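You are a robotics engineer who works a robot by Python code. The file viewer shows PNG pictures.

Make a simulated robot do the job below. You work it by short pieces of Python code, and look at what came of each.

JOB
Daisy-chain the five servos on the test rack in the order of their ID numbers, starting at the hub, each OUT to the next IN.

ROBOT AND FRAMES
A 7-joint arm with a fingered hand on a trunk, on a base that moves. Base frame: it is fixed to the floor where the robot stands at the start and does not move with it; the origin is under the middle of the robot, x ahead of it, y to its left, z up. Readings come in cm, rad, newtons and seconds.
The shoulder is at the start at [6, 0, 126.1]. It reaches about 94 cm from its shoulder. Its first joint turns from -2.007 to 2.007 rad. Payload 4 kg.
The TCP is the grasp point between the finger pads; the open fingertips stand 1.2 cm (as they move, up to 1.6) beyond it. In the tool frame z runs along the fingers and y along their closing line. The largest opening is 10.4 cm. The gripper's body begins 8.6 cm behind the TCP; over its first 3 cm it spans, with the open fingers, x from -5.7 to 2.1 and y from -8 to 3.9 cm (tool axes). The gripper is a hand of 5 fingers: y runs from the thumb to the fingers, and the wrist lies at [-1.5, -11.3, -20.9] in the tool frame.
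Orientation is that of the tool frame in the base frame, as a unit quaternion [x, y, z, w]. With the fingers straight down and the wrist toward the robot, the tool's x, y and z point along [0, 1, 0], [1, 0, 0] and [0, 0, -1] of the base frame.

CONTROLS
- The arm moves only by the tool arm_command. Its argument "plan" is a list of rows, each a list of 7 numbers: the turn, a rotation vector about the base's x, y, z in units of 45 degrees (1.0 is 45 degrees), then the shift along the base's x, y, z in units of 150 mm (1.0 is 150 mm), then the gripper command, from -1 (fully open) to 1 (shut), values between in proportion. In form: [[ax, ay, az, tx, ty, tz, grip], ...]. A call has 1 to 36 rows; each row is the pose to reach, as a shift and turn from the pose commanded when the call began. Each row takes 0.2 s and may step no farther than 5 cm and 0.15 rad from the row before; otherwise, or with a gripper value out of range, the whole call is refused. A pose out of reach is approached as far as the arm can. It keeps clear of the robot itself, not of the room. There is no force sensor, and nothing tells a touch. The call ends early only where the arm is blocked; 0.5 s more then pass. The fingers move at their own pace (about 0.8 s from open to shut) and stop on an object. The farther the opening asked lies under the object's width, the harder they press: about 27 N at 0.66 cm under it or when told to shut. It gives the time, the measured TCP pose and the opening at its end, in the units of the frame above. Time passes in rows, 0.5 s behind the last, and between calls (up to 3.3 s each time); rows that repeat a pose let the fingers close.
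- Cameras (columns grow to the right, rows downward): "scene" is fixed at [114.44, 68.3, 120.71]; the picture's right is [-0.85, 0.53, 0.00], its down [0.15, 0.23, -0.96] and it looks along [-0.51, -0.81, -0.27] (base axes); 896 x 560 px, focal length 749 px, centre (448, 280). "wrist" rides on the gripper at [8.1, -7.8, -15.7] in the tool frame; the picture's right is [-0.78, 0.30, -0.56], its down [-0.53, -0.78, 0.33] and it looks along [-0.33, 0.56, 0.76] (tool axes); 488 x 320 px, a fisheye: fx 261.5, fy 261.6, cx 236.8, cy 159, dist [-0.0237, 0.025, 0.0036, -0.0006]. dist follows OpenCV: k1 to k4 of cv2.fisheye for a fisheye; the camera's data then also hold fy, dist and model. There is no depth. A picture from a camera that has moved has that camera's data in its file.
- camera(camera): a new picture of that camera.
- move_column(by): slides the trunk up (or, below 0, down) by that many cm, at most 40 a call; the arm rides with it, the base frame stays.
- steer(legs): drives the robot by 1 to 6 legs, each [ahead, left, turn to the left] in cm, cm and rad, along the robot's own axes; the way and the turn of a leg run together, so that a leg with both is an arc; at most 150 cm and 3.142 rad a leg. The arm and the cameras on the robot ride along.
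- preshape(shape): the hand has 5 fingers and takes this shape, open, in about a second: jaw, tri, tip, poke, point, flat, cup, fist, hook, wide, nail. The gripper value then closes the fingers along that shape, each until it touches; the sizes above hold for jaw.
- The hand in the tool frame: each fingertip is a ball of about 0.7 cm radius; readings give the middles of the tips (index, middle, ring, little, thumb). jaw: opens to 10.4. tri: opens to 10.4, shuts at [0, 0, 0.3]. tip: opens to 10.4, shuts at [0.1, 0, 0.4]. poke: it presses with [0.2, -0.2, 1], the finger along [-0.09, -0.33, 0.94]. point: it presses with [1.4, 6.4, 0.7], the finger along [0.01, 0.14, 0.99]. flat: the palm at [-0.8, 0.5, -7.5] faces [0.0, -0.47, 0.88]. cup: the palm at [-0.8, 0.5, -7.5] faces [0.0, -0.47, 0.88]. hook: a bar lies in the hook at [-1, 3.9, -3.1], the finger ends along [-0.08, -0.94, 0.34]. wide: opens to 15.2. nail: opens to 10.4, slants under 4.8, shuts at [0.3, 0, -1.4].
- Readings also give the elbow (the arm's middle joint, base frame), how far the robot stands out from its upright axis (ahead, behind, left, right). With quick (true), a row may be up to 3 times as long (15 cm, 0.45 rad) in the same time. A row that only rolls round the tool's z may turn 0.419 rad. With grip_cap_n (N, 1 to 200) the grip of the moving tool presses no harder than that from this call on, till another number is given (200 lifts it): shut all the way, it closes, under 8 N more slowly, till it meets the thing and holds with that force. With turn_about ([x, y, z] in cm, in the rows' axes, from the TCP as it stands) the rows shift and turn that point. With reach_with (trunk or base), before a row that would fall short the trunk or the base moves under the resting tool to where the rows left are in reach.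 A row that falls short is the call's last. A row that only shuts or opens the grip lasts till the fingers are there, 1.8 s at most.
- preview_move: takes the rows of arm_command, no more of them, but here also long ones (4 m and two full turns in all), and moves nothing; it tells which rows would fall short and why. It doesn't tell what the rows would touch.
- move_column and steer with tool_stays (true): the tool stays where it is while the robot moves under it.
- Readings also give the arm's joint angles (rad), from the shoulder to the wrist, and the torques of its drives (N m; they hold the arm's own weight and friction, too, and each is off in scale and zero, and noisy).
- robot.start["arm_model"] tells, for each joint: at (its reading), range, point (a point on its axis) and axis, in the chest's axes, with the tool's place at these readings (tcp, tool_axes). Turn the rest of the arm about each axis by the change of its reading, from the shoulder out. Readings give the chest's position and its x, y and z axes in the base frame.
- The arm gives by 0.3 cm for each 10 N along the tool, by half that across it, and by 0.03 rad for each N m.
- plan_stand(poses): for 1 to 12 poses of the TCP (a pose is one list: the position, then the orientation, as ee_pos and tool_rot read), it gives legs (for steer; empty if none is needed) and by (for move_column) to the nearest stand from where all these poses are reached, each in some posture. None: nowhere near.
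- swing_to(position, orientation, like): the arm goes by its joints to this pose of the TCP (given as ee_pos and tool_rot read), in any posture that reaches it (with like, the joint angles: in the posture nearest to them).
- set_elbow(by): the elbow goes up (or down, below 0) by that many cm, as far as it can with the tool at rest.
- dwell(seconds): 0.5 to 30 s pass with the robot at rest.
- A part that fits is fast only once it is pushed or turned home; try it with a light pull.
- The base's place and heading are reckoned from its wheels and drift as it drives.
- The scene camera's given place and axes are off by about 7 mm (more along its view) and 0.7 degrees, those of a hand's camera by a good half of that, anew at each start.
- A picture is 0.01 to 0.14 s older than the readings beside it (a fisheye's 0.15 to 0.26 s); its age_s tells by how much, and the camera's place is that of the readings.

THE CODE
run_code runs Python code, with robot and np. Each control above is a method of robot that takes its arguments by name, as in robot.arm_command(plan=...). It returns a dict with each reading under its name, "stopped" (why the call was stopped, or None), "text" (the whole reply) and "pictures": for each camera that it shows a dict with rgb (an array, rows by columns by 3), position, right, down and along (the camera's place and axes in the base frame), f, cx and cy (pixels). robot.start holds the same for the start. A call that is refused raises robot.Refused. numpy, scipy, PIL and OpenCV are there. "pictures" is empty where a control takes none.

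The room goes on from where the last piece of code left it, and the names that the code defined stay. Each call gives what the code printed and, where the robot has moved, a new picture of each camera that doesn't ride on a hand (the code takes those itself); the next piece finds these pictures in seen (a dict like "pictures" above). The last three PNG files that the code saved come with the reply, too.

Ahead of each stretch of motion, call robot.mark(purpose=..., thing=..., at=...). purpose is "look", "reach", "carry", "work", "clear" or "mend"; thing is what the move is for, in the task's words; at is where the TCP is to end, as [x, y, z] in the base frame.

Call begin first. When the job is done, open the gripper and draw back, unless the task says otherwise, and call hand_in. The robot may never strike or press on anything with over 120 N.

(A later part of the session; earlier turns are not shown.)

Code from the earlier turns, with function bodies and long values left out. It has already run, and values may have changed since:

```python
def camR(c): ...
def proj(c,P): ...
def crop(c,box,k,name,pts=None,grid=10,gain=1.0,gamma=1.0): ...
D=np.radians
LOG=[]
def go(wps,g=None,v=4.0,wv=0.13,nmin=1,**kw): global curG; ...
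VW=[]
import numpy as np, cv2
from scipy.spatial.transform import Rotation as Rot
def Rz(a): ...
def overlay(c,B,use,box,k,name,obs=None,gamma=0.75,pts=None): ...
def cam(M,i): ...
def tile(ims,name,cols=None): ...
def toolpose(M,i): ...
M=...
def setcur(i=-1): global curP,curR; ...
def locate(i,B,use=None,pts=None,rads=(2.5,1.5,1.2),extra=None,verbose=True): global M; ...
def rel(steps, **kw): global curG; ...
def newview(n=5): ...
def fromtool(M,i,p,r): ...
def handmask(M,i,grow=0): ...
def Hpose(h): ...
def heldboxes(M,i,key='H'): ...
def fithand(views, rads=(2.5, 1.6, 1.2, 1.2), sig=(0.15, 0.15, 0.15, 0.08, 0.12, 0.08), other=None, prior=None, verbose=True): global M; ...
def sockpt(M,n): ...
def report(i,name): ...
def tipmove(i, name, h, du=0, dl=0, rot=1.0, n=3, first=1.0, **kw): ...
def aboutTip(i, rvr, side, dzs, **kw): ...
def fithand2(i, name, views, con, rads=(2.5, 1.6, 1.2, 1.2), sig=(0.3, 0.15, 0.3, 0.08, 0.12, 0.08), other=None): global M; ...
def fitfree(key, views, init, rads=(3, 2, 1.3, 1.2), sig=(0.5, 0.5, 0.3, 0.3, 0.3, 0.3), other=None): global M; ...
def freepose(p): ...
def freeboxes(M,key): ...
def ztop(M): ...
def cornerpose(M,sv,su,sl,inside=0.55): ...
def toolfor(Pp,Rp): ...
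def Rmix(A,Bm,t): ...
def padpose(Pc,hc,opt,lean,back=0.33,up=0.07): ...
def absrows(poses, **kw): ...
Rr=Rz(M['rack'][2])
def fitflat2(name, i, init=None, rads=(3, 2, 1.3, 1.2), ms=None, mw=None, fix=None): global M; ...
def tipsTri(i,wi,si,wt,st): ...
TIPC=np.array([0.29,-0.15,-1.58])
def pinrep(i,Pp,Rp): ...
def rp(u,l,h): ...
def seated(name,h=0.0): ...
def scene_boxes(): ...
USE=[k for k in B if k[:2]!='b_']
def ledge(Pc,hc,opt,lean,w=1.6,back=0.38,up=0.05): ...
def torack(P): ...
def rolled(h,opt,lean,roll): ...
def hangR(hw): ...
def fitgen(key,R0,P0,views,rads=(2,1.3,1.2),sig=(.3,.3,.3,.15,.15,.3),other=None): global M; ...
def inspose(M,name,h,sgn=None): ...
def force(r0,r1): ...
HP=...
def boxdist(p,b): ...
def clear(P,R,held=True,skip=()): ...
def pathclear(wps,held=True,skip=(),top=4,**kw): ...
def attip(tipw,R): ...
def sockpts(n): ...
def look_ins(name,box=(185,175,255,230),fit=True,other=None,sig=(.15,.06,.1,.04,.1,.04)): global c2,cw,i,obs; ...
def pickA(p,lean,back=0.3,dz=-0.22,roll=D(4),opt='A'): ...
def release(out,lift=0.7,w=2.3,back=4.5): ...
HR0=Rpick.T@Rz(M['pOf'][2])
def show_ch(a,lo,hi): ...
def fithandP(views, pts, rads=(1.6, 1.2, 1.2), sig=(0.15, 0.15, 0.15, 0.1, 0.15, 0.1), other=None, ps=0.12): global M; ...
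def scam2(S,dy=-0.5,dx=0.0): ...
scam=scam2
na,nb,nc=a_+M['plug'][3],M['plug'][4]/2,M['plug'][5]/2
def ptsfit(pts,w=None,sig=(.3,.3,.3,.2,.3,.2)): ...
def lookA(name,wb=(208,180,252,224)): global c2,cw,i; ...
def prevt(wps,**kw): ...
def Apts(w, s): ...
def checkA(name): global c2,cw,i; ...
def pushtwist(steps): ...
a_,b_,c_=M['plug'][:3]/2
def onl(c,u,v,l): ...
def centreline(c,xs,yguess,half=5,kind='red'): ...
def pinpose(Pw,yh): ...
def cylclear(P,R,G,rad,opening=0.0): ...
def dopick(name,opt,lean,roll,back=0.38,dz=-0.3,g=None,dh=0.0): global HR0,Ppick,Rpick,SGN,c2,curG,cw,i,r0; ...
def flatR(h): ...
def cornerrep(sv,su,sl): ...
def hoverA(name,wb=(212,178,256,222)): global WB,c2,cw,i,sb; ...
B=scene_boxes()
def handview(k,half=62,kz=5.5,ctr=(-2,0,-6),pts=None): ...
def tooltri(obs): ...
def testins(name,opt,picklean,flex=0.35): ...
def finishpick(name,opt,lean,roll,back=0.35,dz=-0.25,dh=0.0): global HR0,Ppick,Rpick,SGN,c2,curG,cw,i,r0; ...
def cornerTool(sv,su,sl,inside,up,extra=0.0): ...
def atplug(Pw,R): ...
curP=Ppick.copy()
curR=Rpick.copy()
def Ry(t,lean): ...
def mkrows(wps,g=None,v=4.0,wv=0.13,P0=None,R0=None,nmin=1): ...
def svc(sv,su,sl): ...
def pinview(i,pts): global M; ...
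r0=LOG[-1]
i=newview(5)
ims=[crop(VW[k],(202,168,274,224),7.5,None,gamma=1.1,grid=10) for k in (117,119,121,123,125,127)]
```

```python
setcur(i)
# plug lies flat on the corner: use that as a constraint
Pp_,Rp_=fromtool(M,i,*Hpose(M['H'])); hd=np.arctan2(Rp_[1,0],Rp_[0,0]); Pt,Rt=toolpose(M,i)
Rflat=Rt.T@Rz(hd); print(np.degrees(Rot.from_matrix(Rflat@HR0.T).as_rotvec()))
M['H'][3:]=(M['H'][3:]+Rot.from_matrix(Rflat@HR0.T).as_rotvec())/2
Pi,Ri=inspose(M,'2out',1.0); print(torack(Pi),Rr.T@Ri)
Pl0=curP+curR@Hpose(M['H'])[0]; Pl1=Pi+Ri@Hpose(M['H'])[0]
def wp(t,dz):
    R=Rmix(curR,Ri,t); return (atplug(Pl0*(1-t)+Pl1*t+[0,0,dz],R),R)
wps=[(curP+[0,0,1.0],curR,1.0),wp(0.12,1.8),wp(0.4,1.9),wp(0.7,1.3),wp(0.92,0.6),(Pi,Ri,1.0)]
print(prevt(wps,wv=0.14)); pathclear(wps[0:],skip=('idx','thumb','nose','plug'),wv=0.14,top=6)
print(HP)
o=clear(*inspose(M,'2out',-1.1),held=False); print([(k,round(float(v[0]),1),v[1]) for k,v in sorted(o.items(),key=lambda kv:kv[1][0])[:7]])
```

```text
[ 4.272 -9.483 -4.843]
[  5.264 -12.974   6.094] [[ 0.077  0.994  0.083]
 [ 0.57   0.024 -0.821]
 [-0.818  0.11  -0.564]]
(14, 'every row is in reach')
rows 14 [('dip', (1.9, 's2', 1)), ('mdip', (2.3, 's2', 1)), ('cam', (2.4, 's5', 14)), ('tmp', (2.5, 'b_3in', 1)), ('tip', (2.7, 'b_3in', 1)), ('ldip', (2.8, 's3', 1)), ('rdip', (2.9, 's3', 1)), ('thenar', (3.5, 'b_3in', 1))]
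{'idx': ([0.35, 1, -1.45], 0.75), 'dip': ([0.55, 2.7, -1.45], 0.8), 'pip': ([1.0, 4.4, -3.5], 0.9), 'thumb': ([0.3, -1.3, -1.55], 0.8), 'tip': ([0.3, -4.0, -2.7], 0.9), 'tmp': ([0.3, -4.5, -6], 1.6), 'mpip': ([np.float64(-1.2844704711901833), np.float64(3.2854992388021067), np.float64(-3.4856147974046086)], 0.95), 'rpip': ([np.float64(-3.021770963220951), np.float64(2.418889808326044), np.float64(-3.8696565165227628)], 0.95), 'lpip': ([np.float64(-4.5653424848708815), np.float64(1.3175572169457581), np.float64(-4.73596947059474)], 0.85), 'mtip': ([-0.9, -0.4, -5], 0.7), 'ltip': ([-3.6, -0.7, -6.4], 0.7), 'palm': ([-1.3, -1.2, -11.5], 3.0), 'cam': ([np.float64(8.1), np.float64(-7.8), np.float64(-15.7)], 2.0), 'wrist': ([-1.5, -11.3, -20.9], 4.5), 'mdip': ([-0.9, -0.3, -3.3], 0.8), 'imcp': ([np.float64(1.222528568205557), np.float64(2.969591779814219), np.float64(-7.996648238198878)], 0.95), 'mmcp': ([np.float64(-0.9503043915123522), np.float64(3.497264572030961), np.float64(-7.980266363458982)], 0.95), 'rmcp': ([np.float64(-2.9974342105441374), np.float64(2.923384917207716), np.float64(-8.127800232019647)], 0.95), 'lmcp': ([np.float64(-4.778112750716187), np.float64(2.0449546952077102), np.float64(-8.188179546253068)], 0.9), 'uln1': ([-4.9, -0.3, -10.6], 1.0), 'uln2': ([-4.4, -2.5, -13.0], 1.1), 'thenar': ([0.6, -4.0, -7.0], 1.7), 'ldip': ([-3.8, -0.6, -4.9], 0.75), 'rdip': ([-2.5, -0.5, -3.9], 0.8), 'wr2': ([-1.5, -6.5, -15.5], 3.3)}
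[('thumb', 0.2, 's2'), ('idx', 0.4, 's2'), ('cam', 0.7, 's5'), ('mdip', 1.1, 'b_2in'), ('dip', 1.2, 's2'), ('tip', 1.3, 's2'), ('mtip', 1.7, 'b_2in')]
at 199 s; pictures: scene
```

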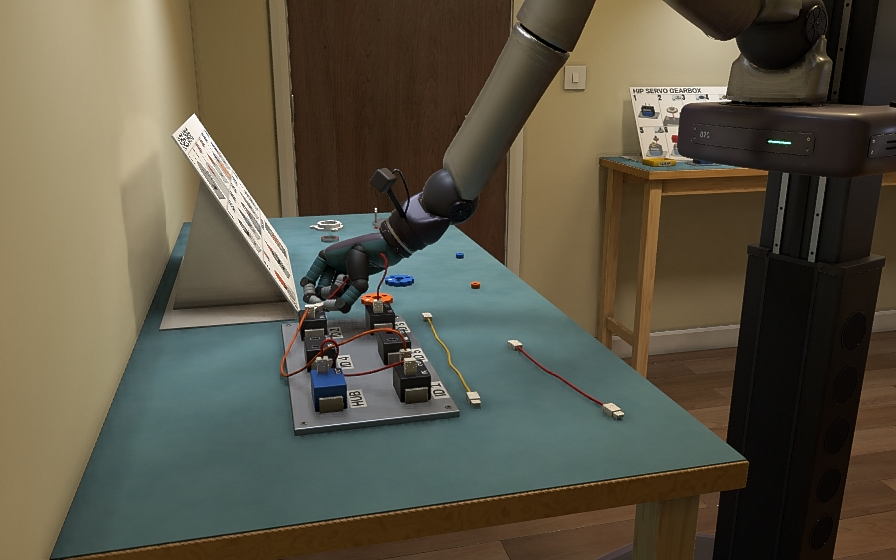

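```python
Pt,Rt=toolpose(M,i); rv=Rt[:,1]*D(-5); Rk=Rot.from_rotvec(rv).as_matrix(); pn=Rt@TIPC
sh=pn-Rk@pn
Pp_,_=fromtool(M,i,*Hpose(M['H'])); Rp_=Rz(hd)
robot.mark(purpose='carry',thing='second plug of the red cable to ID2 OUT',at=[float(x) for x in Pi])
r=rel([(sh*0.6,rv*0.6,1.0),(sh+[0,0,0.1],rv,1.0),(sh+[0,0,0.3],rv,1.0)],grip_cap_n=25)
Rn=Rk@Rt; Pn=Pt+sh
M['H']=np.r_[Rn.T@(Pp_-Pn),Rot.from_matrix(Rn.T@Rp_@HR0.T).as_rotvec()]; print(M['H'][:3],np.degrees(M['H'][3:]))
print(force(r0,LOG[-1]))
i=newview(2); i=newview(4); ob=locate(i,B,USE)
cw=cam(M,i); c2=scam(VW[i]['S']); Bh=heldboxes(M,i)
tile([overlay(cw,{**B,**Bh},list(Bh)+['s2','s4'],(185,165,265,230),10,None,gamma=1),crop(c2,(295,280,345,325),15,None,gamma=0.8,grid=5)],'a.png')
```

```text
t 199.7 stopped None pos [78.42, -22.34, 87.96] rot [0.945, 0.164, 0.281, -0.039] w 0.37 tips [0.4, 0.87, -1.17] [0.44, -1.5, -1.46]
  q [-0.019, 1.332, -0.489, 1.478, 0.072, -0.358, 1.421] tau [-1.07, -16.41, -2.31, -1.12, -0.2, 0.31, -0.29] elbow [51.84, 0.49, 133.89] chest [12.2, 0.15, 125.41]
[ 0.738 -0.336 -1.049] [ 4.053 -4.488 -5.02 ]
(array([ 1.232, -0.712,  6.102]), np.float64(7.134802556236559))
view 143 n 364 rms 0.85 corr [-0.022 -0.028  0.015 -0.001 -0.012  0.004] tool [ 78.738 -22.259  87.911]
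at 200 s; pictures: scene, a.png
```

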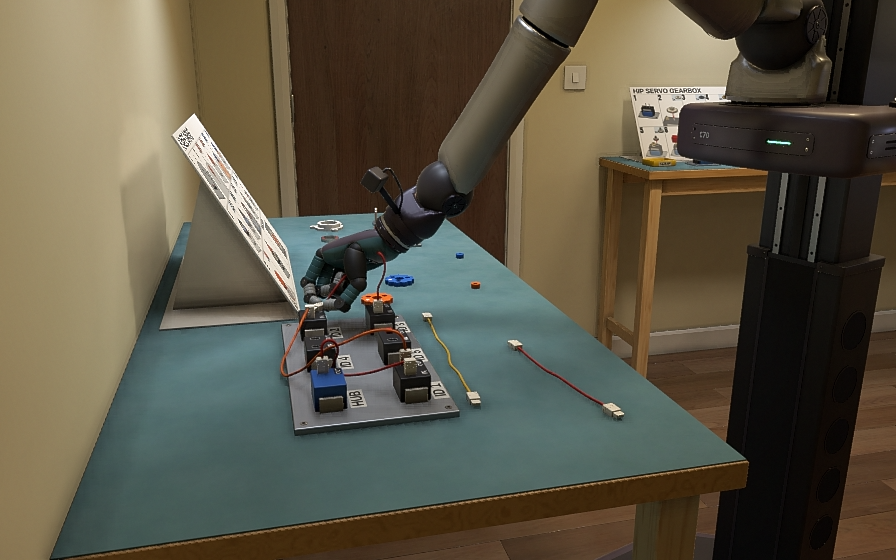

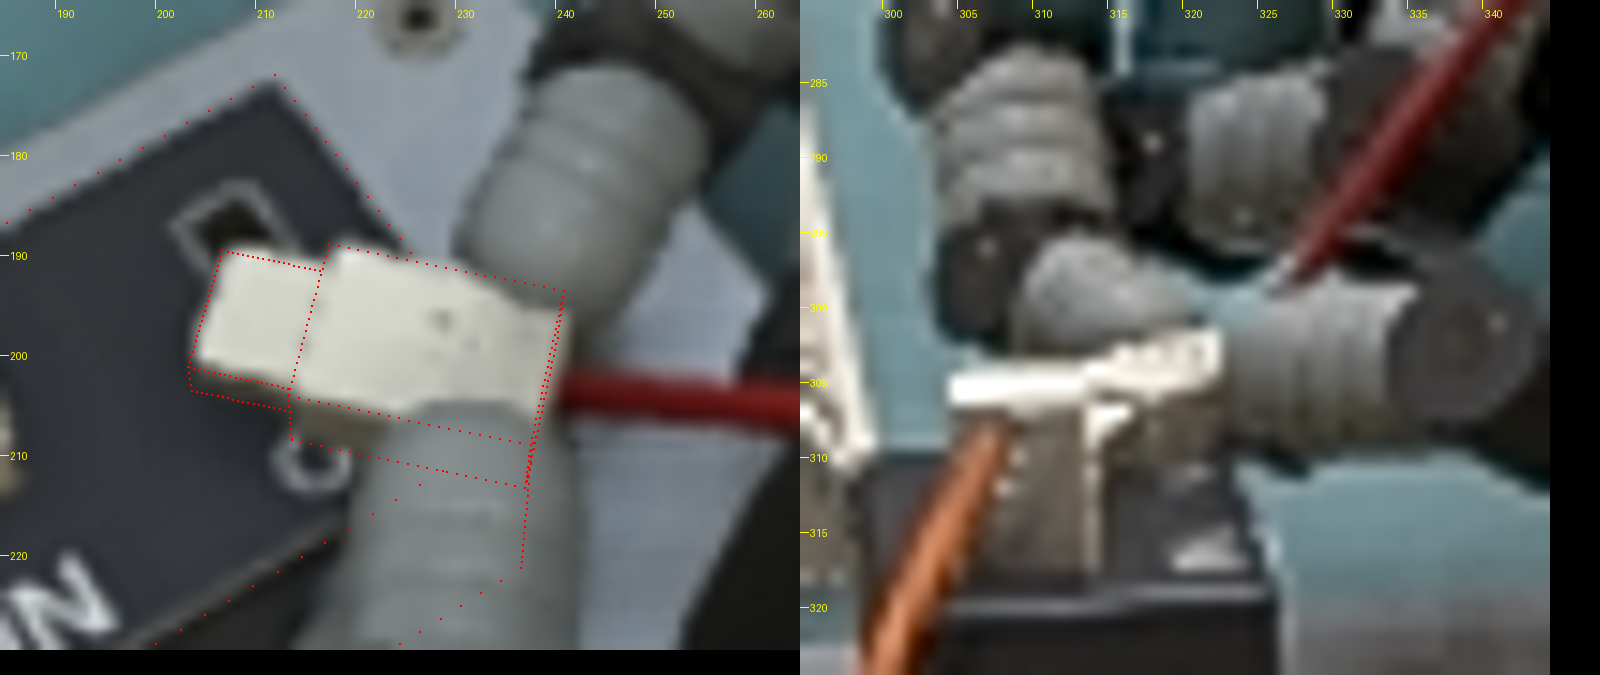

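```python
obs=fithand([(i,'w',handmask(M,i,0))],rads=(1.6,1.2,1.2),sig=(.08,.08,.05,.04,.04,.04),other=B)
setcur(i); curP=curP+[0,0,0.2]
Pi,Ri=inspose(M,'2out',0.9); print(torack(Pi),Rr.T@Ri)
Pl0=curP+curR@Hpose(M['H'])[0]; Pl1=Pi+Ri@Hpose(M['H'])[0]
wps=[(curP+[0,0,1.0],curR,1.0),wp(0.12,1.8),wp(0.4,1.9),wp(0.7,1.3),wp(0.92,0.6),(Pi,Ri,1.0)]
pathclear(wps[0:],skip=('idx','thumb','nose','plug'),wv=0.14,top=4)
robot.mark(purpose='carry',thing='second plug of the red cable to ID2 OUT',at=[float(x) for x in Pi])
r=go(wps,wv=0.14,grip_cap_n=26)
look_ins('2out',fit=False)
tile([crop(cw,(0,0,488,320),2,None,grid=50,gamma=0.7),crop(c2,(240,220,480,420),3.5,None,grid=50)],'c.png')
```

```text
H [ 0.709 -0.351 -1.072] [ 4.1  0.5 -4. ] sd [0.019 0.026 0.047] [1.1 1.8 0.9] n 71 rms 0.61 tip [ 2.056 -0.497 -0.372]
[  5.275 -13.024   6.132] [[ 0.071  0.995  0.072]
 [ 0.464  0.031 -0.886]
 [-0.883  0.096 -0.459]]
rows 14 [('cam', (0.8, 's5', 14)), ('dip', (2.1, 's2', 1)), ('mdip', (2.5, 's2', 1)), ('tip', (2.7, 's2', 14)), ('tmp', (2.9, 'b_3in', 1)), ('ldip', (3.2, 's3', 1))]
t 203.8 stopped None pos [80.0, -23.38, 90.7] rot [0.693, 0.49, -0.397, 0.349] w 0.23 tips [0.32, 0.8, -1.22] [0.17, -1.39, -1.49]
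  q [-0.476, 1.808, -1.124, 1.058, -0.318, 0.49, 0.881] tau [0.02, -19.82, -8.07, 0.01, -0.44, 0.49, 0.06] elbow [48.05, 15.59, 117.29] chest [12.33, 0.23, 125.51]
  rows 14 err [-0.27 -0.09 -0.54] [-1.09  0.39 -0.11]
view 145 n 253 rms 1.02 corr [-0.028  0.003 -0.015  0.009 -0.001  0.005] tool [ 80.107 -23.265  90.586]
tip - socket (u,l,h) [-0.165 -0.05   0.233] axis tilt u,l [ 0.2 -0.7] yaw 0.4
pinch in plug frame [-0.623 -0.134  0.262]
at 204 s; pictures: scene, a.png, c.png
```

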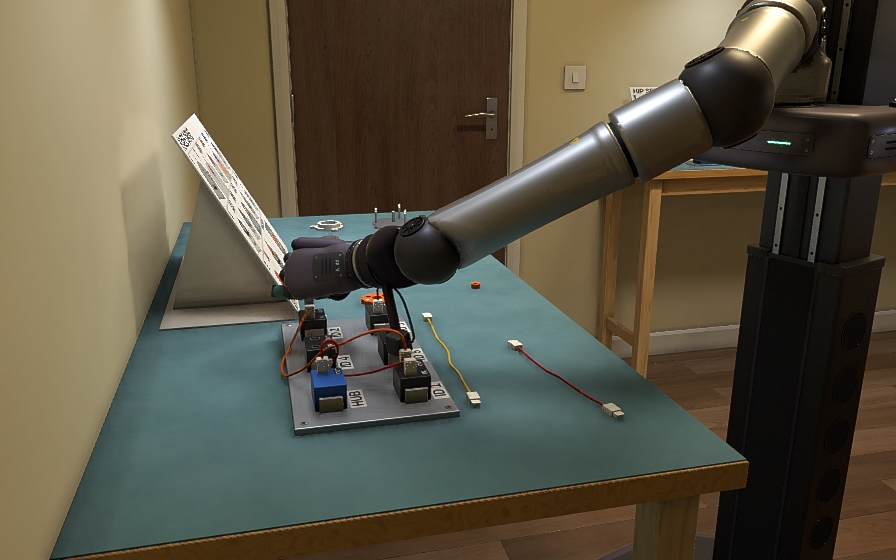

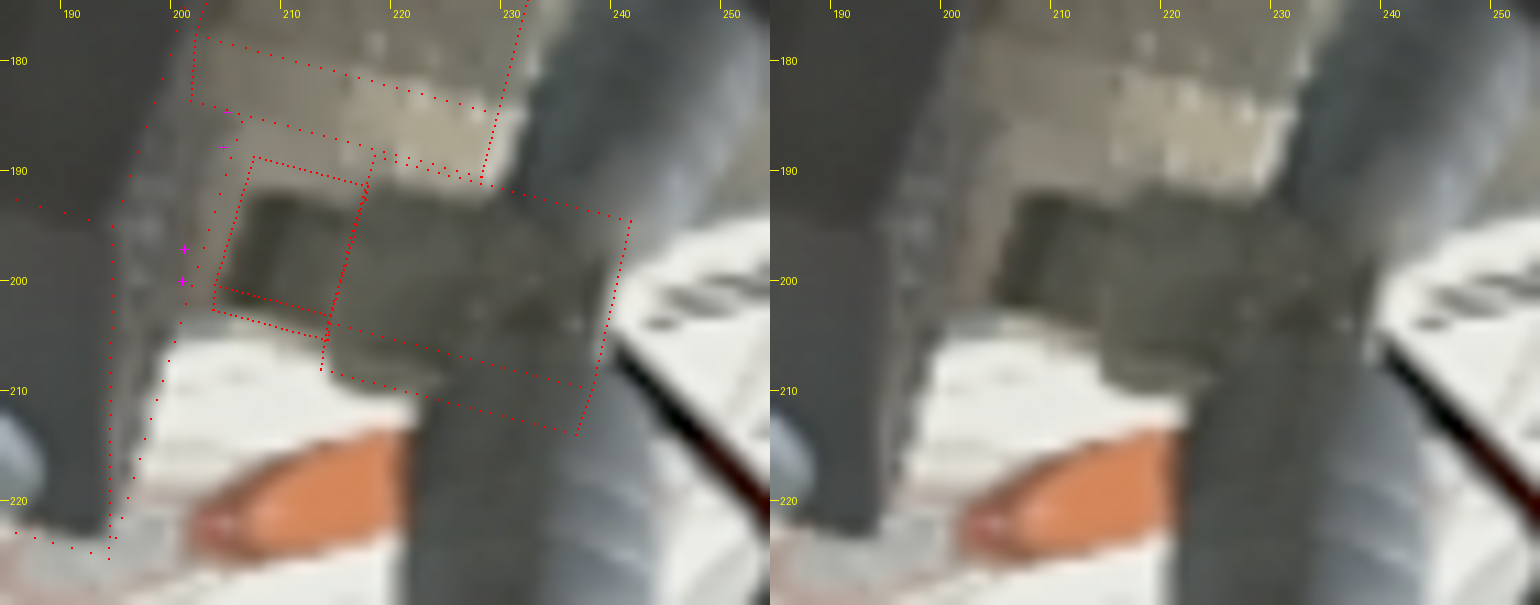

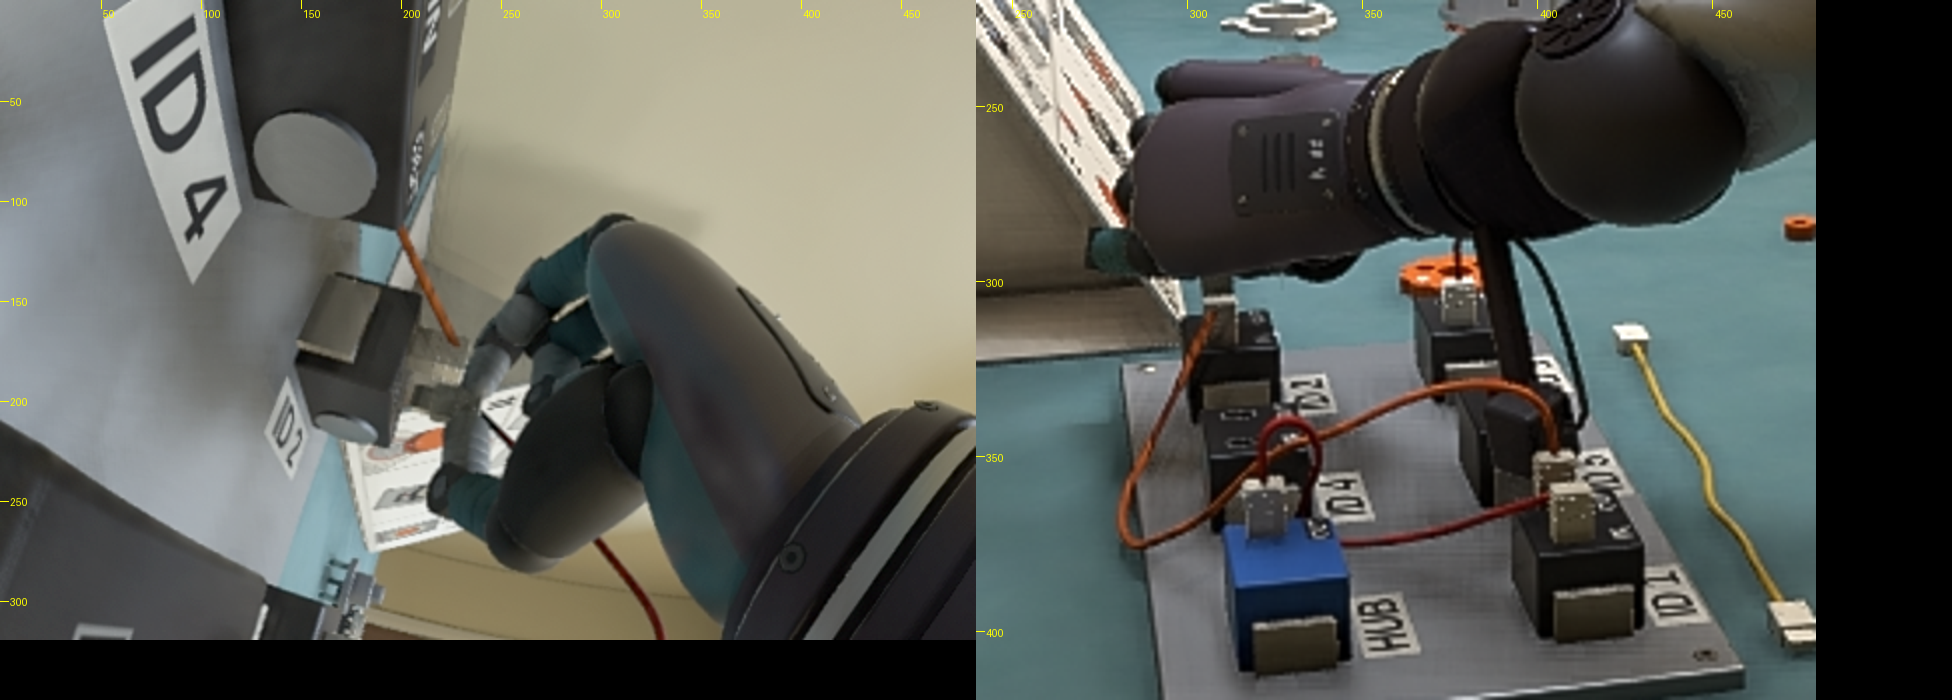

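```python
print('cam',torack(cw['position']))
H139=np.r_[0.349,-0.23,-0.271,np.radians([6,3.3,-6.6])]
Hd=M['H'].copy(); M['H']=H139.copy(); Bh=heldboxes(M,i); report(i,'2out')
tile([overlay(cw,{**B,**Bh},list(Bh)+['s2','b_2in'],(190,175,250,225),13,None,gamma=0.6,pts=proj(cw,sockpts('2out'))),overlay(c2,{**Bh,'b':B['b_2in']},list(Bh)+['b'],(295,290,327,322),20,None,gamma=0.6)],'a.png')
tile([crop(cw,(190,175,250,225),13,None,gamma=0.6,grid=5),crop(c2,(295,290,327,322),20,None,gamma=0.5,grid=5)],'b.png')
cc=[]
for k in (141,143,145):
    s_=scam(VW[k]['S']); a=proj(s_,cam(M,k)['position'])[0]; Pt,Rt=toolpose(M,k); cR=camR(cam(M,k))
    pts=[cam(M,k)['position']]+[cam(M,k)['position']+cR@np.array([x,y,z]) for x in (-1.3,1.3) for y in (-1.3,1.3) for z in (0,-2.4)]
    cc.append(crop(s_,(int(a[0]-30),int(a[1]-30),int(a[0]+30),int(a[1]+30)),9,None,gamma=0.5,pts=proj(s_,pts)))
tile(cc,'c.png')
```

```text
cam [-3.038  3.994  5.127]
tip - socket (u,l,h) [-0.091 -0.847  0.21 ] axis tilt u,l [-3.   2.1] yaw 0.1
at 204 s; pictures: a.png, b.png, c.png
```

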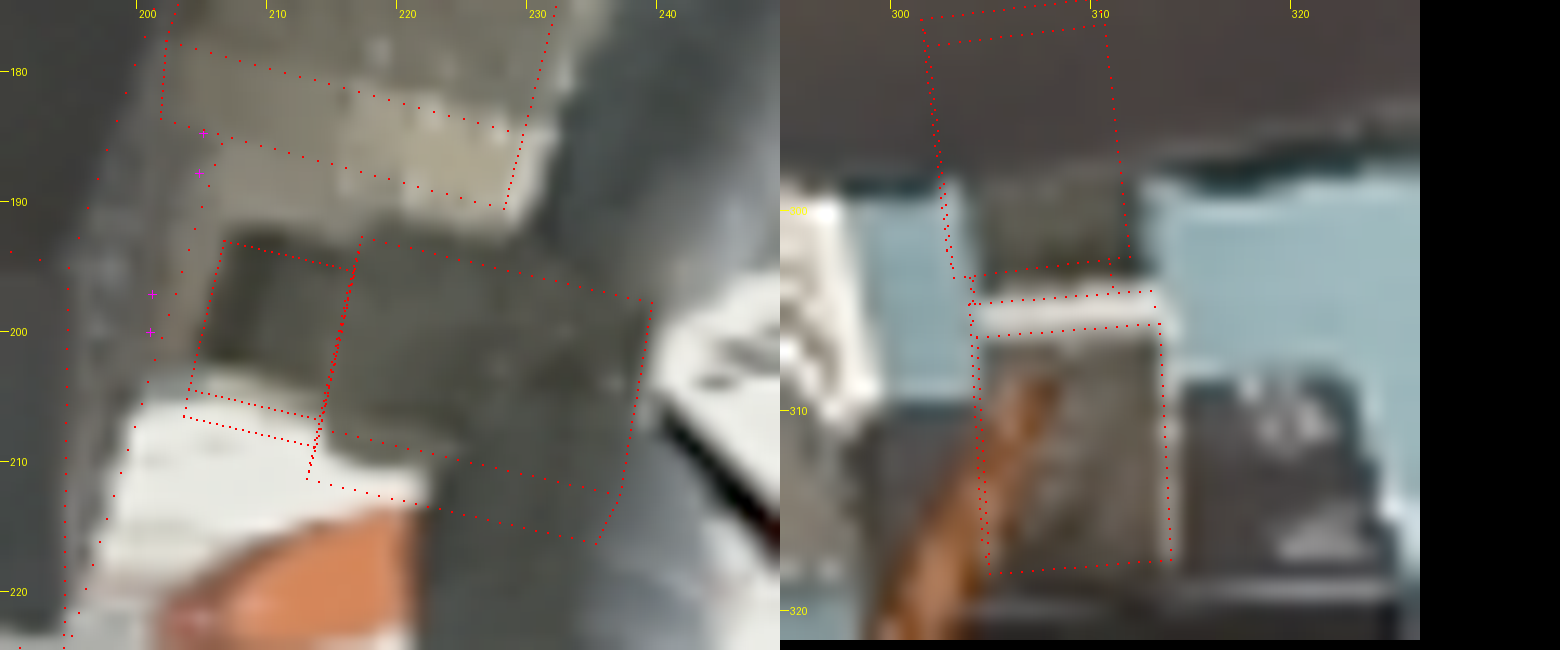

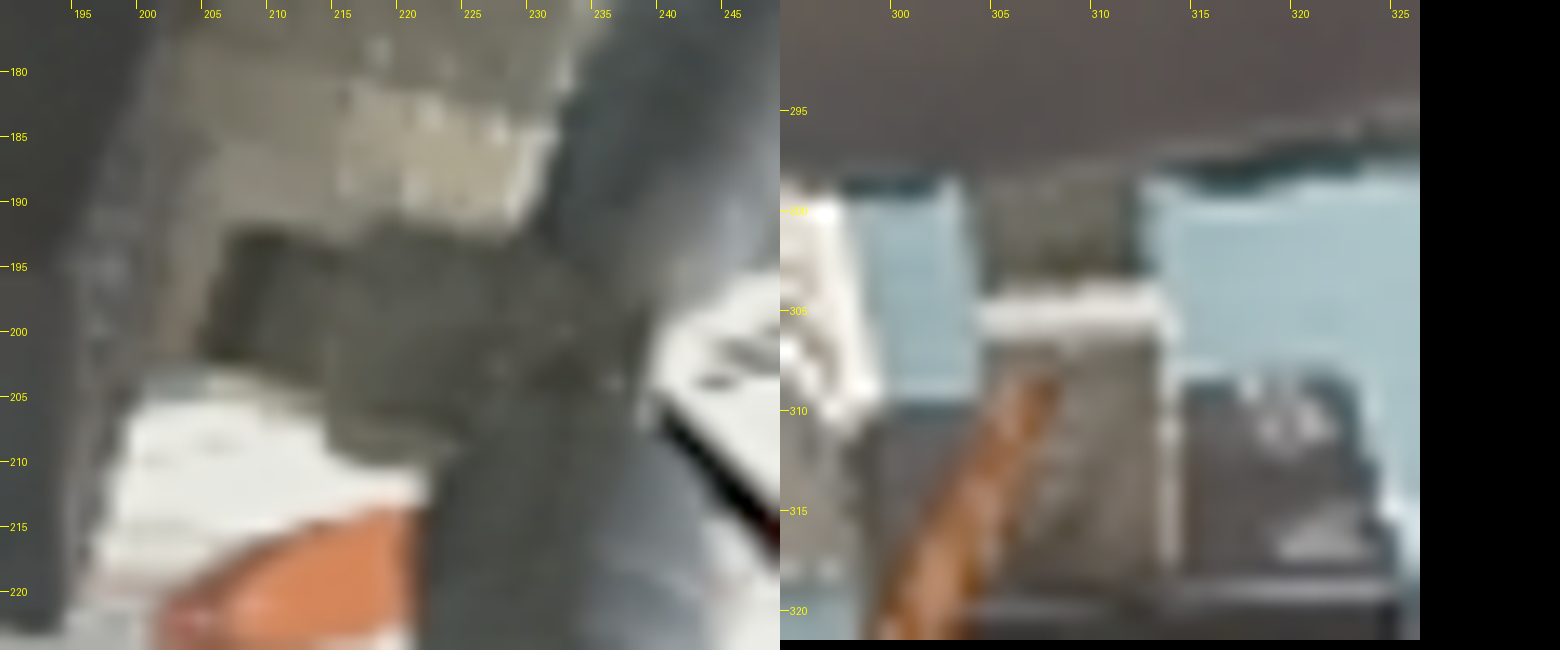

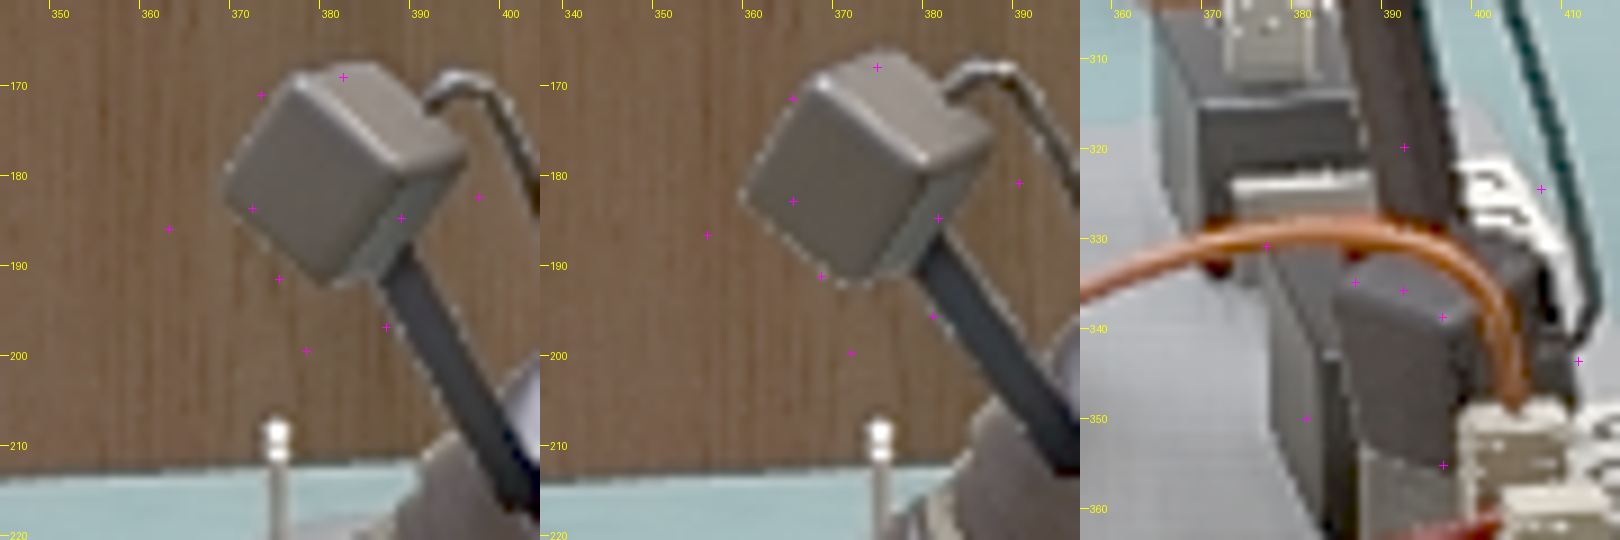

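```python
M['H']=(H139+Hd)/2
W=[([na,-nb,nc],(206.7,191.8)),([na,nb,nc],(204.4,202.6)),([a_,-b_,c_],(217.6,191.2)),([a_,b_,c_],(214.2,205.4)),([a_,b_,-c_],(214.2,209.4))]
pts=[(cw,p,np.array(x),i) for p,x in W]
ptsfit(pts,sig=(.3,.3,.3,.2,.2,.2)); report(i,'2out')
ms=np.zeros((560,896),bool); ms[:299]=True; ms[304:]=True
obs=fithand([(i,'w',handmask(M,i,0)),(i,'s',ms)],rads=(1.6,1.2,1.2),sig=(.25,.25,.25,.15,.15,.15),other=B); report(i,'2out')
p_,r_=Hpose(M['H']); print('pinch',r_.T@(TIPC-p_)); Bh=heldboxes(M,i)
tile([overlay(cw,{**B,**Bh},list(Bh)+['s2','b_2in'],(190,175,250,225),13,None,gamma=0.6,pts=proj(cw,sockpts('2out')),obs=obs[0]),overlay(c2,{**Bh,'b':B['b_2in']},list(Bh)+['b'],(295,290,327,322),20,None,gamma=0.6,obs=obs[1])],'a.png')
g=c2['rgb'].astype(float).mean(2)
np.set_printoptions(linewidth=200)
print(np.arange(300,317)); print(g[298:316,300:317].round().astype(int))
print(proj(c2,[seated('2in')[0]+Rr@[s*b_,c_,0] for s in(1,-1)]),proj(c2,[seated('2out')[0]+Rr@[s*b_,c_,1.2] for s in(1,-1)]))
```

```text
H [ 0.422 -0.118 -0.402] [ 7.3 -2.  -6. ] res [ 0.3 -0.1 -0.1  0.2 -0.1 -0.3  0.1 -0.1 -0.2  0.3] pinch [-0.687  0.196  0.947]
tip - socket (u,l,h) [ 0.015 -0.831  0.216] axis tilt u,l [-3.  -3.1] yaw -1.7
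H [ 0.587 -0.31  -0.844] [ 1.2 -5.4 -7. ] sd [0.02  0.021 0.046] [1.4 2.4 1.2] n 67 rms 0.57 tip [ 1.85  -0.486 -0.007]
tip - socket (u,l,h) [-0.139 -0.468  0.254] axis tilt u,l [-0.7 -6.8] yaw 4.0
pinch [-0.669 -0.104  0.445]
[300 301 302 303 304 305 306 307 308 309 310 311 312 313 314 315 316]
[[ 35  31  25  32  28  32  32  36  39  46  48  46  43  47  35  24  15]
 [ 31  24  39  98  40  45  49  45  52  41  41  38  35  96 115  72  39]
 [ 99  97 116 139  64  42  45  43  43  42  43  42  31  73 125 143 152]
 [125 125 125 130  63  37  44  44  42  44  37  36  35  87 135 128 127]
 [121 121 123 127  79  37  37  38  29  30  25  31  25  79 128 128 128]
 [111 115 116 126  93  33  35  33  26  23  30  28  24  57 129 130 129]
 [114 119 119 122 100  45  79  76  85  77 125 125 120 161 133 132 132]
 [107 114 115 118 124 165 176 173 189 188 197 199 196 199 162 127 128]
 [109 114 117 119 109 135 146 135 133 123 112 110 113 103 181 130 128]
 [108 118 120 122 118  54  53  53  49  77  60  52  46  39 124 124 124]
 [109 112 116 118 115  55  58  55  47  40  45  44  41  44 148 146 140]
 [119 124 128 132 110  58  76  44  29  50  50  53  46  45 129  46  38]
 [ 55  37  38  39  43  64  71  46  39  61  57  52  44  40  82  32  36]
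 [ 32  35  37  38  43  45  72  41  50  50  52  46  44  52 124  41  38]
 [ 37  37  38  34  40  45  50  56  63  62  50  44  44  48  83  32  32]
 [ 38  36  35  33  45  47  56  46  44  47  38  42  50  48  72  28  27]
 [ 33  34  33  36  64  69  49  42  58  47  37  43  49  47  89  26  25]
 [ 34  39  30  43  60  76  45  40  42  31  32  46  46  46  83  25  27]]
[[304.671 312.304]
 [313.779 311.605]] [[302.815 297.545]
 [311.739 296.902]]
at 204 s; pictures: a.png
```

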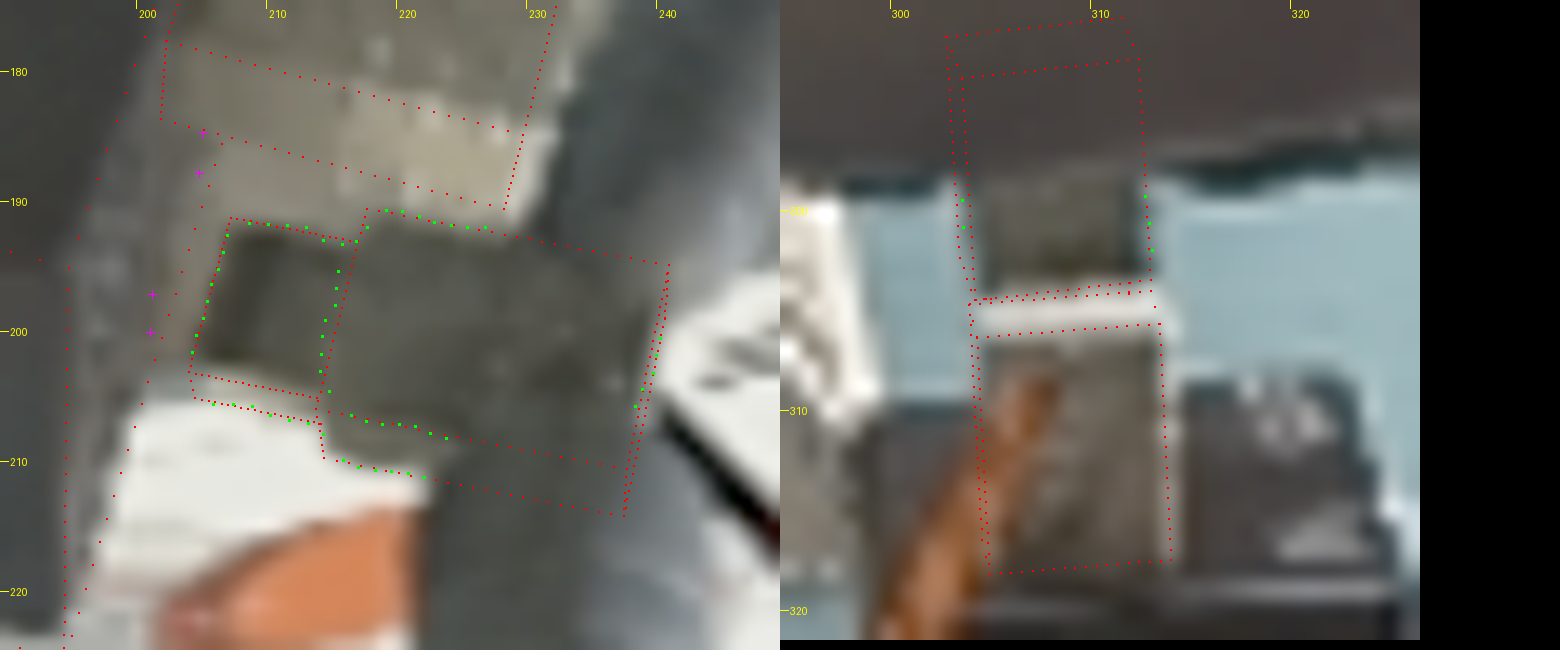

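```python
v0=M['v%d'%i].copy()
hm=handmask(M,i,1); 
import cv2
pm=np.zeros((320,488),np.uint8); cv2.fillPoly(pm,[np.array([(202,190),(244,190),(244,214),(202,214)])],1)
ob=locate(i,B,USE+['b_2in'],extra=pm>0,rads=(2.0,1.5,1.2)); cw=cam(M,i)
obs=fithand([(i,'w',handmask(M,i,0)),(i,'s',ms)],rads=(1.4,1.2,1.2),sig=(.25,.25,.25,.1,.1,.1),other=B); report(i,'2out'); Bh=heldboxes(M,i)
tile([overlay(cw,{**B,**Bh},list(Bh)+['s2','b_2in','k21'],(140,125,250,230),7.5,None,gamma=0.6,pts=proj(cw,sockpts('2out')),obs=ob),crop(cw,(140,125,250,230),7.5,None,gamma=0.6)],'a.png')
overlay(cw,{**B,**Bh},list(B),(0,0,300,320),3.2,'b.png',gamma=0.6,obs=ob)
```

```text
view 145 n 341 rms 0.84 corr [-0.065 -0.128 -0.021  0.002 -0.    -0.003] tool [ 80.1   -23.238  90.583]
H [ 0.588 -0.309 -0.838] [ 0.9 -6.2 -6.8] sd [0.02  0.02  0.045] [1.4 2.3 1.2] n 67 rms 0.49 tip [ 1.839 -0.476  0.018]
tip - socket (u,l,h) [-0.147 -0.478  0.247] axis tilt u,l [-0.7 -7.9] yaw 3.7
at 204 s; pictures: a.png, b.png
```

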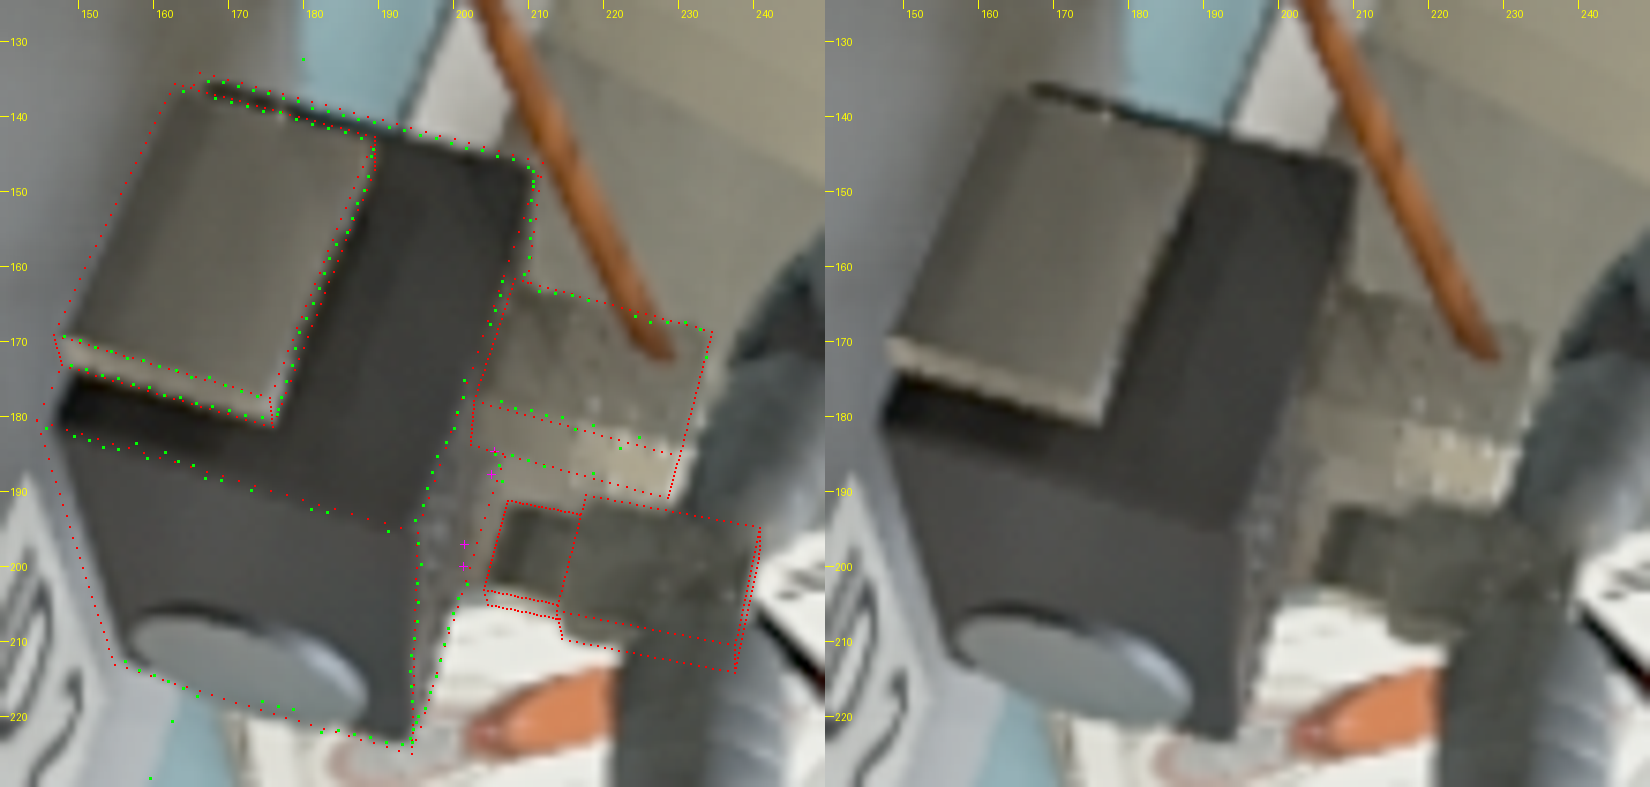

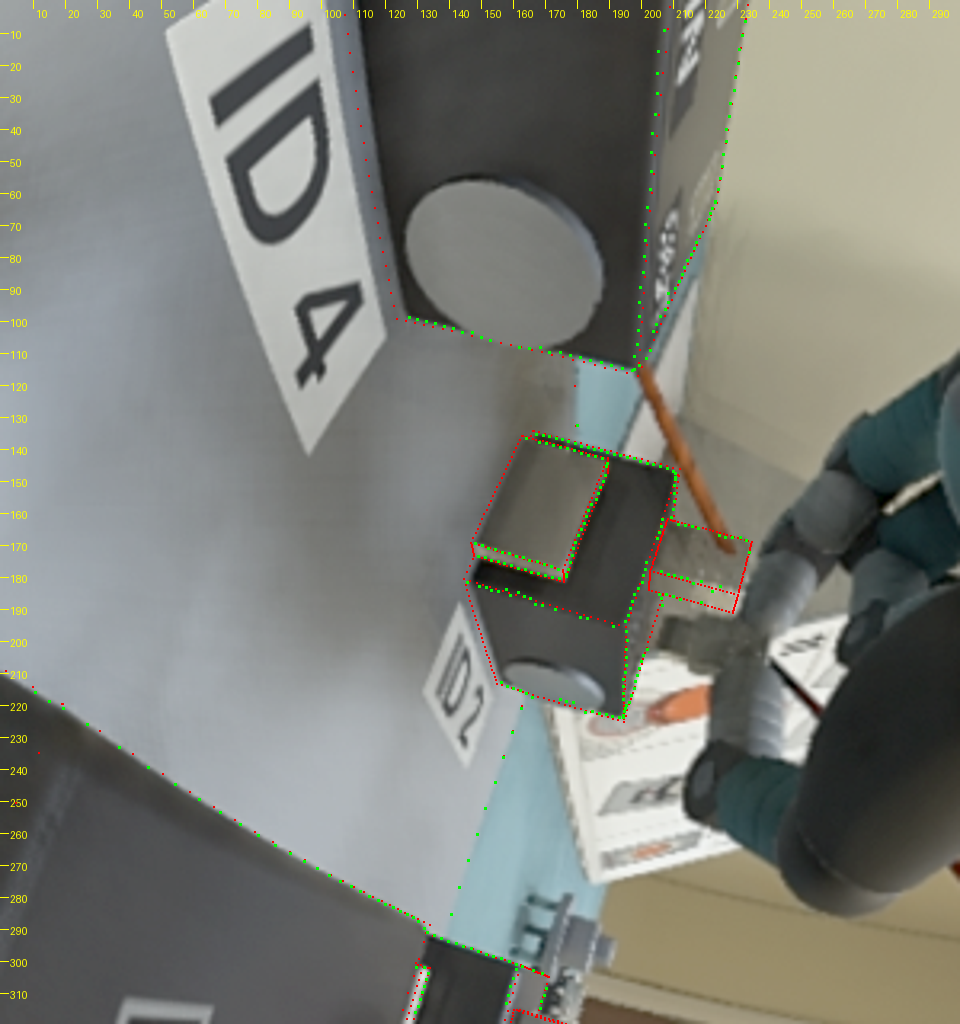

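```python
M['H'][3:]=np.radians([2.5,-4.5,-6.3]); obs=fithand([(i,'w',handmask(M,i,0)),(i,'s',ms)],rads=(1.2,1.2),sig=(.25,.25,.25,.015,.015,.02),other=B); report(i,'2out')
robot.mark(purpose='carry',thing='second plug of the red cable to ID2 OUT',at=[float(x) for x in inspose(M,'2out',-0.7)[0]])
r=tipmove(i,'2out',0.2,du=0,dl=0,rot=0.9,n=2); r0=LOG[-1]
def lookB(name,other=None,sig=(.12,.12,.15,.03,.04,.03),ytop=None):
    global i,cw,c2,obs,ob
    i=newview(2); i=newview(8); ob=locate(i,B,USE+(other or []),extra=pm>0,rads=(2.5,1.5,1.2)); cw=cam(M,i); c2=scam(VW[i]['S'])
    report(i,name)
lookB('2out',['b_2in']); Bh=heldboxes(M,i)
tile([overlay(cw,{**B,**Bh},list(Bh)+['s2','b_2in'],(190,175,250,225),13,None,gamma=0.6,pts=proj(cw,sockpts('2out'))),overlay(c2,{**Bh,'b':B['b_2in']},list(Bh)+['b'],(295,290,327,322),20,None,gamma=0.6)],'a.png')
g=c2['rgb'].astype(float).mean(2); print(np.arange(300,317)); print(g[296:308,300:317].round().astype(int))
```

```text
H [ 0.581 -0.309 -0.832] [ 2.2 -4.6 -6.6] sd [0.018 0.02  0.043] [0.8 0.8 0.8] n 66 rms 0.51 tip [ 1.856 -0.49  -0.015]
tip - socket (u,l,h) [-0.161 -0.442  0.245] axis tilt u,l [-1.2 -6.3] yaw 2.6
shift [ 0.289  0.371 -0.045] turn [ 5.  -2.9 -2.4]
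t 204.5 stopped None pos [80.16, -23.17, 90.49] rot [0.728, 0.483, -0.363, 0.324] w 0.25 tips [0.32, 0.8, -1.22] [0.17, -1.39, -1.49]
  q [-0.457, 1.765, -1.091, 1.063, -0.283, 0.475, 0.895] tau [0.15, -21.4, -7.2, -0.14, -0.37, 0.46, 0.04] elbow [49.17, 15.19, 118.9] chest [12.33, 0.22, 125.51]
view 147 n 337 rms 0.81 corr [-0.013  0.083 -0.045  0.004 -0.001  0.001] tool [ 80.216 -23.118  90.43 ]
tip - socket (u,l,h) [-0.009 -0.116  0.175] axis tilt u,l [ 0.2 -0.6] yaw 0.6
[300 301 302 303 304 305 306 307 308 309 310 311 312 313 314 315 316]
[[ 39  41  40  47  54  44  41  43  44  31  34  36  37  37  39  42  36]
 [ 34  35  34  34  39  47  47  46  48  39  41  35  37  36  36  44  37]
 [ 34  32  30  27  32  50  49  46  48  39  40  37  36  35  36  42  34]
 [ 30  26  24  25  45  47  47  53  45  42  40  42  34  39  32  37  30]
 [ 30  30  38  58  50  54  53  60  57  56  44  44  66 106  43  35  33]
 [118 119 135 102  46  54  56  59  59  54  52  39  62 126 121 123 126]
 [123 124 122 103  47  43  48  49  35  31  26  35  57 110 129 129 131]
 [111 113 121 107  45  43  46  45  31  30  35  27  47 110 122 127 128]
 [112 119 118 111  36  51  81  78  82  75 118 118 108 177 125 129 130]
 [104 111 114 113  47 170 172 168 180 180 186 184 181 250 187 125 128]
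 [107 113 117 121  71 141 148 138 135 126 114 113 152 143 197 128 126]
 [106 117 120 120 121  62  59  60  57  83  67  58  55  46 123 126 127]]
at 205 s; pictures: scene, a.png
```

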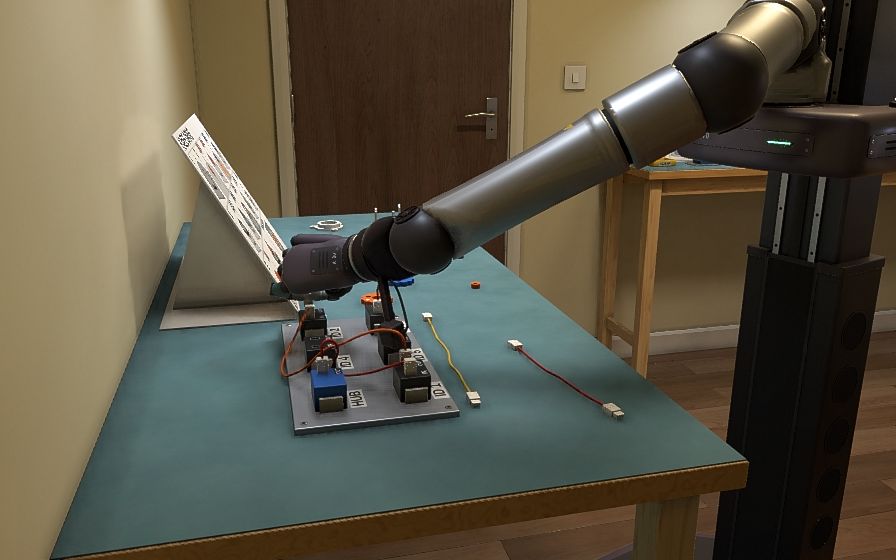

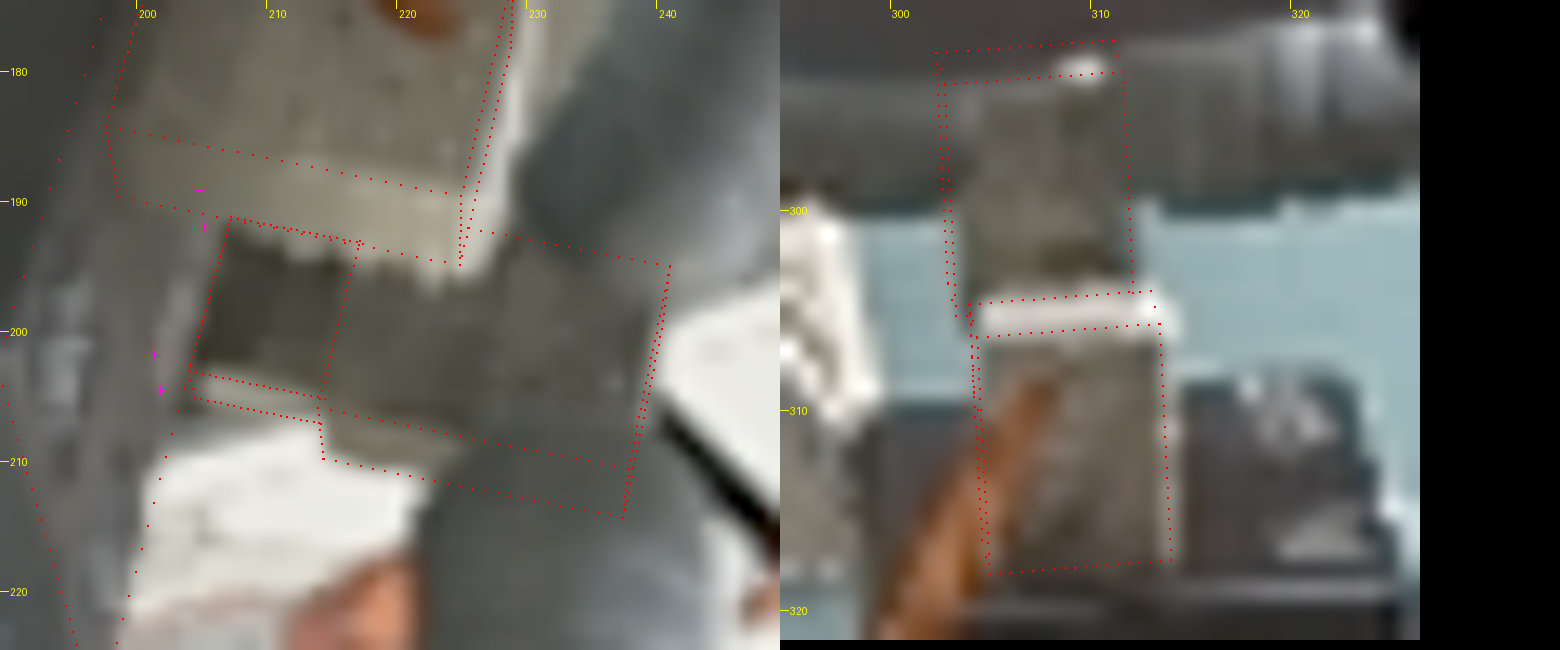

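```python
ms=np.zeros((560,896),bool); ms[:301]=True; ms[304:]=True
obs=fithand([(i,'w',handmask(M,i,0)),(i,'s',ms)],rads=(1.2,1.2),sig=(.1,.1,.1,.02,.02,.02),other=B); report(i,'2out'); Bh=heldboxes(M,i)
def stretch(c,lo,hi):
    d=dict(c); d['rgb']=np.clip((c['rgb'].astype(float)-lo)/(hi-lo)*255,0,255); return d
cs_=stretch(cw,15,90)
s=sockpt(M,'2out'); rim=[s+Rr@[a*0.62,b*0.36,0] for a in(-1,1) for b in (-1,1)]
tile([overlay(cs_,{**B,**Bh},list(Bh)+['s2','b_2in'],(185,178,222,226),18,None,gamma=1,pts=proj(cw,sockpts('2out')+rim)),crop(cs_,(185,178,222,226),18,None,gamma=1,grid=5)],'a.png')
```

```text
H [ 0.626 -0.334 -0.874] [ 2.  -5.1 -7.1] sd [0.019 0.02  0.046] [0.8 1.1 0.9] n 55 rms 0.55 tip [ 1.892 -0.524 -0.045]
tip - socket (u,l,h) [-0.04  -0.07   0.157] axis tilt u,l [-0.1 -1.1] yaw 0.9
at 205 s; pictures: a.png
```

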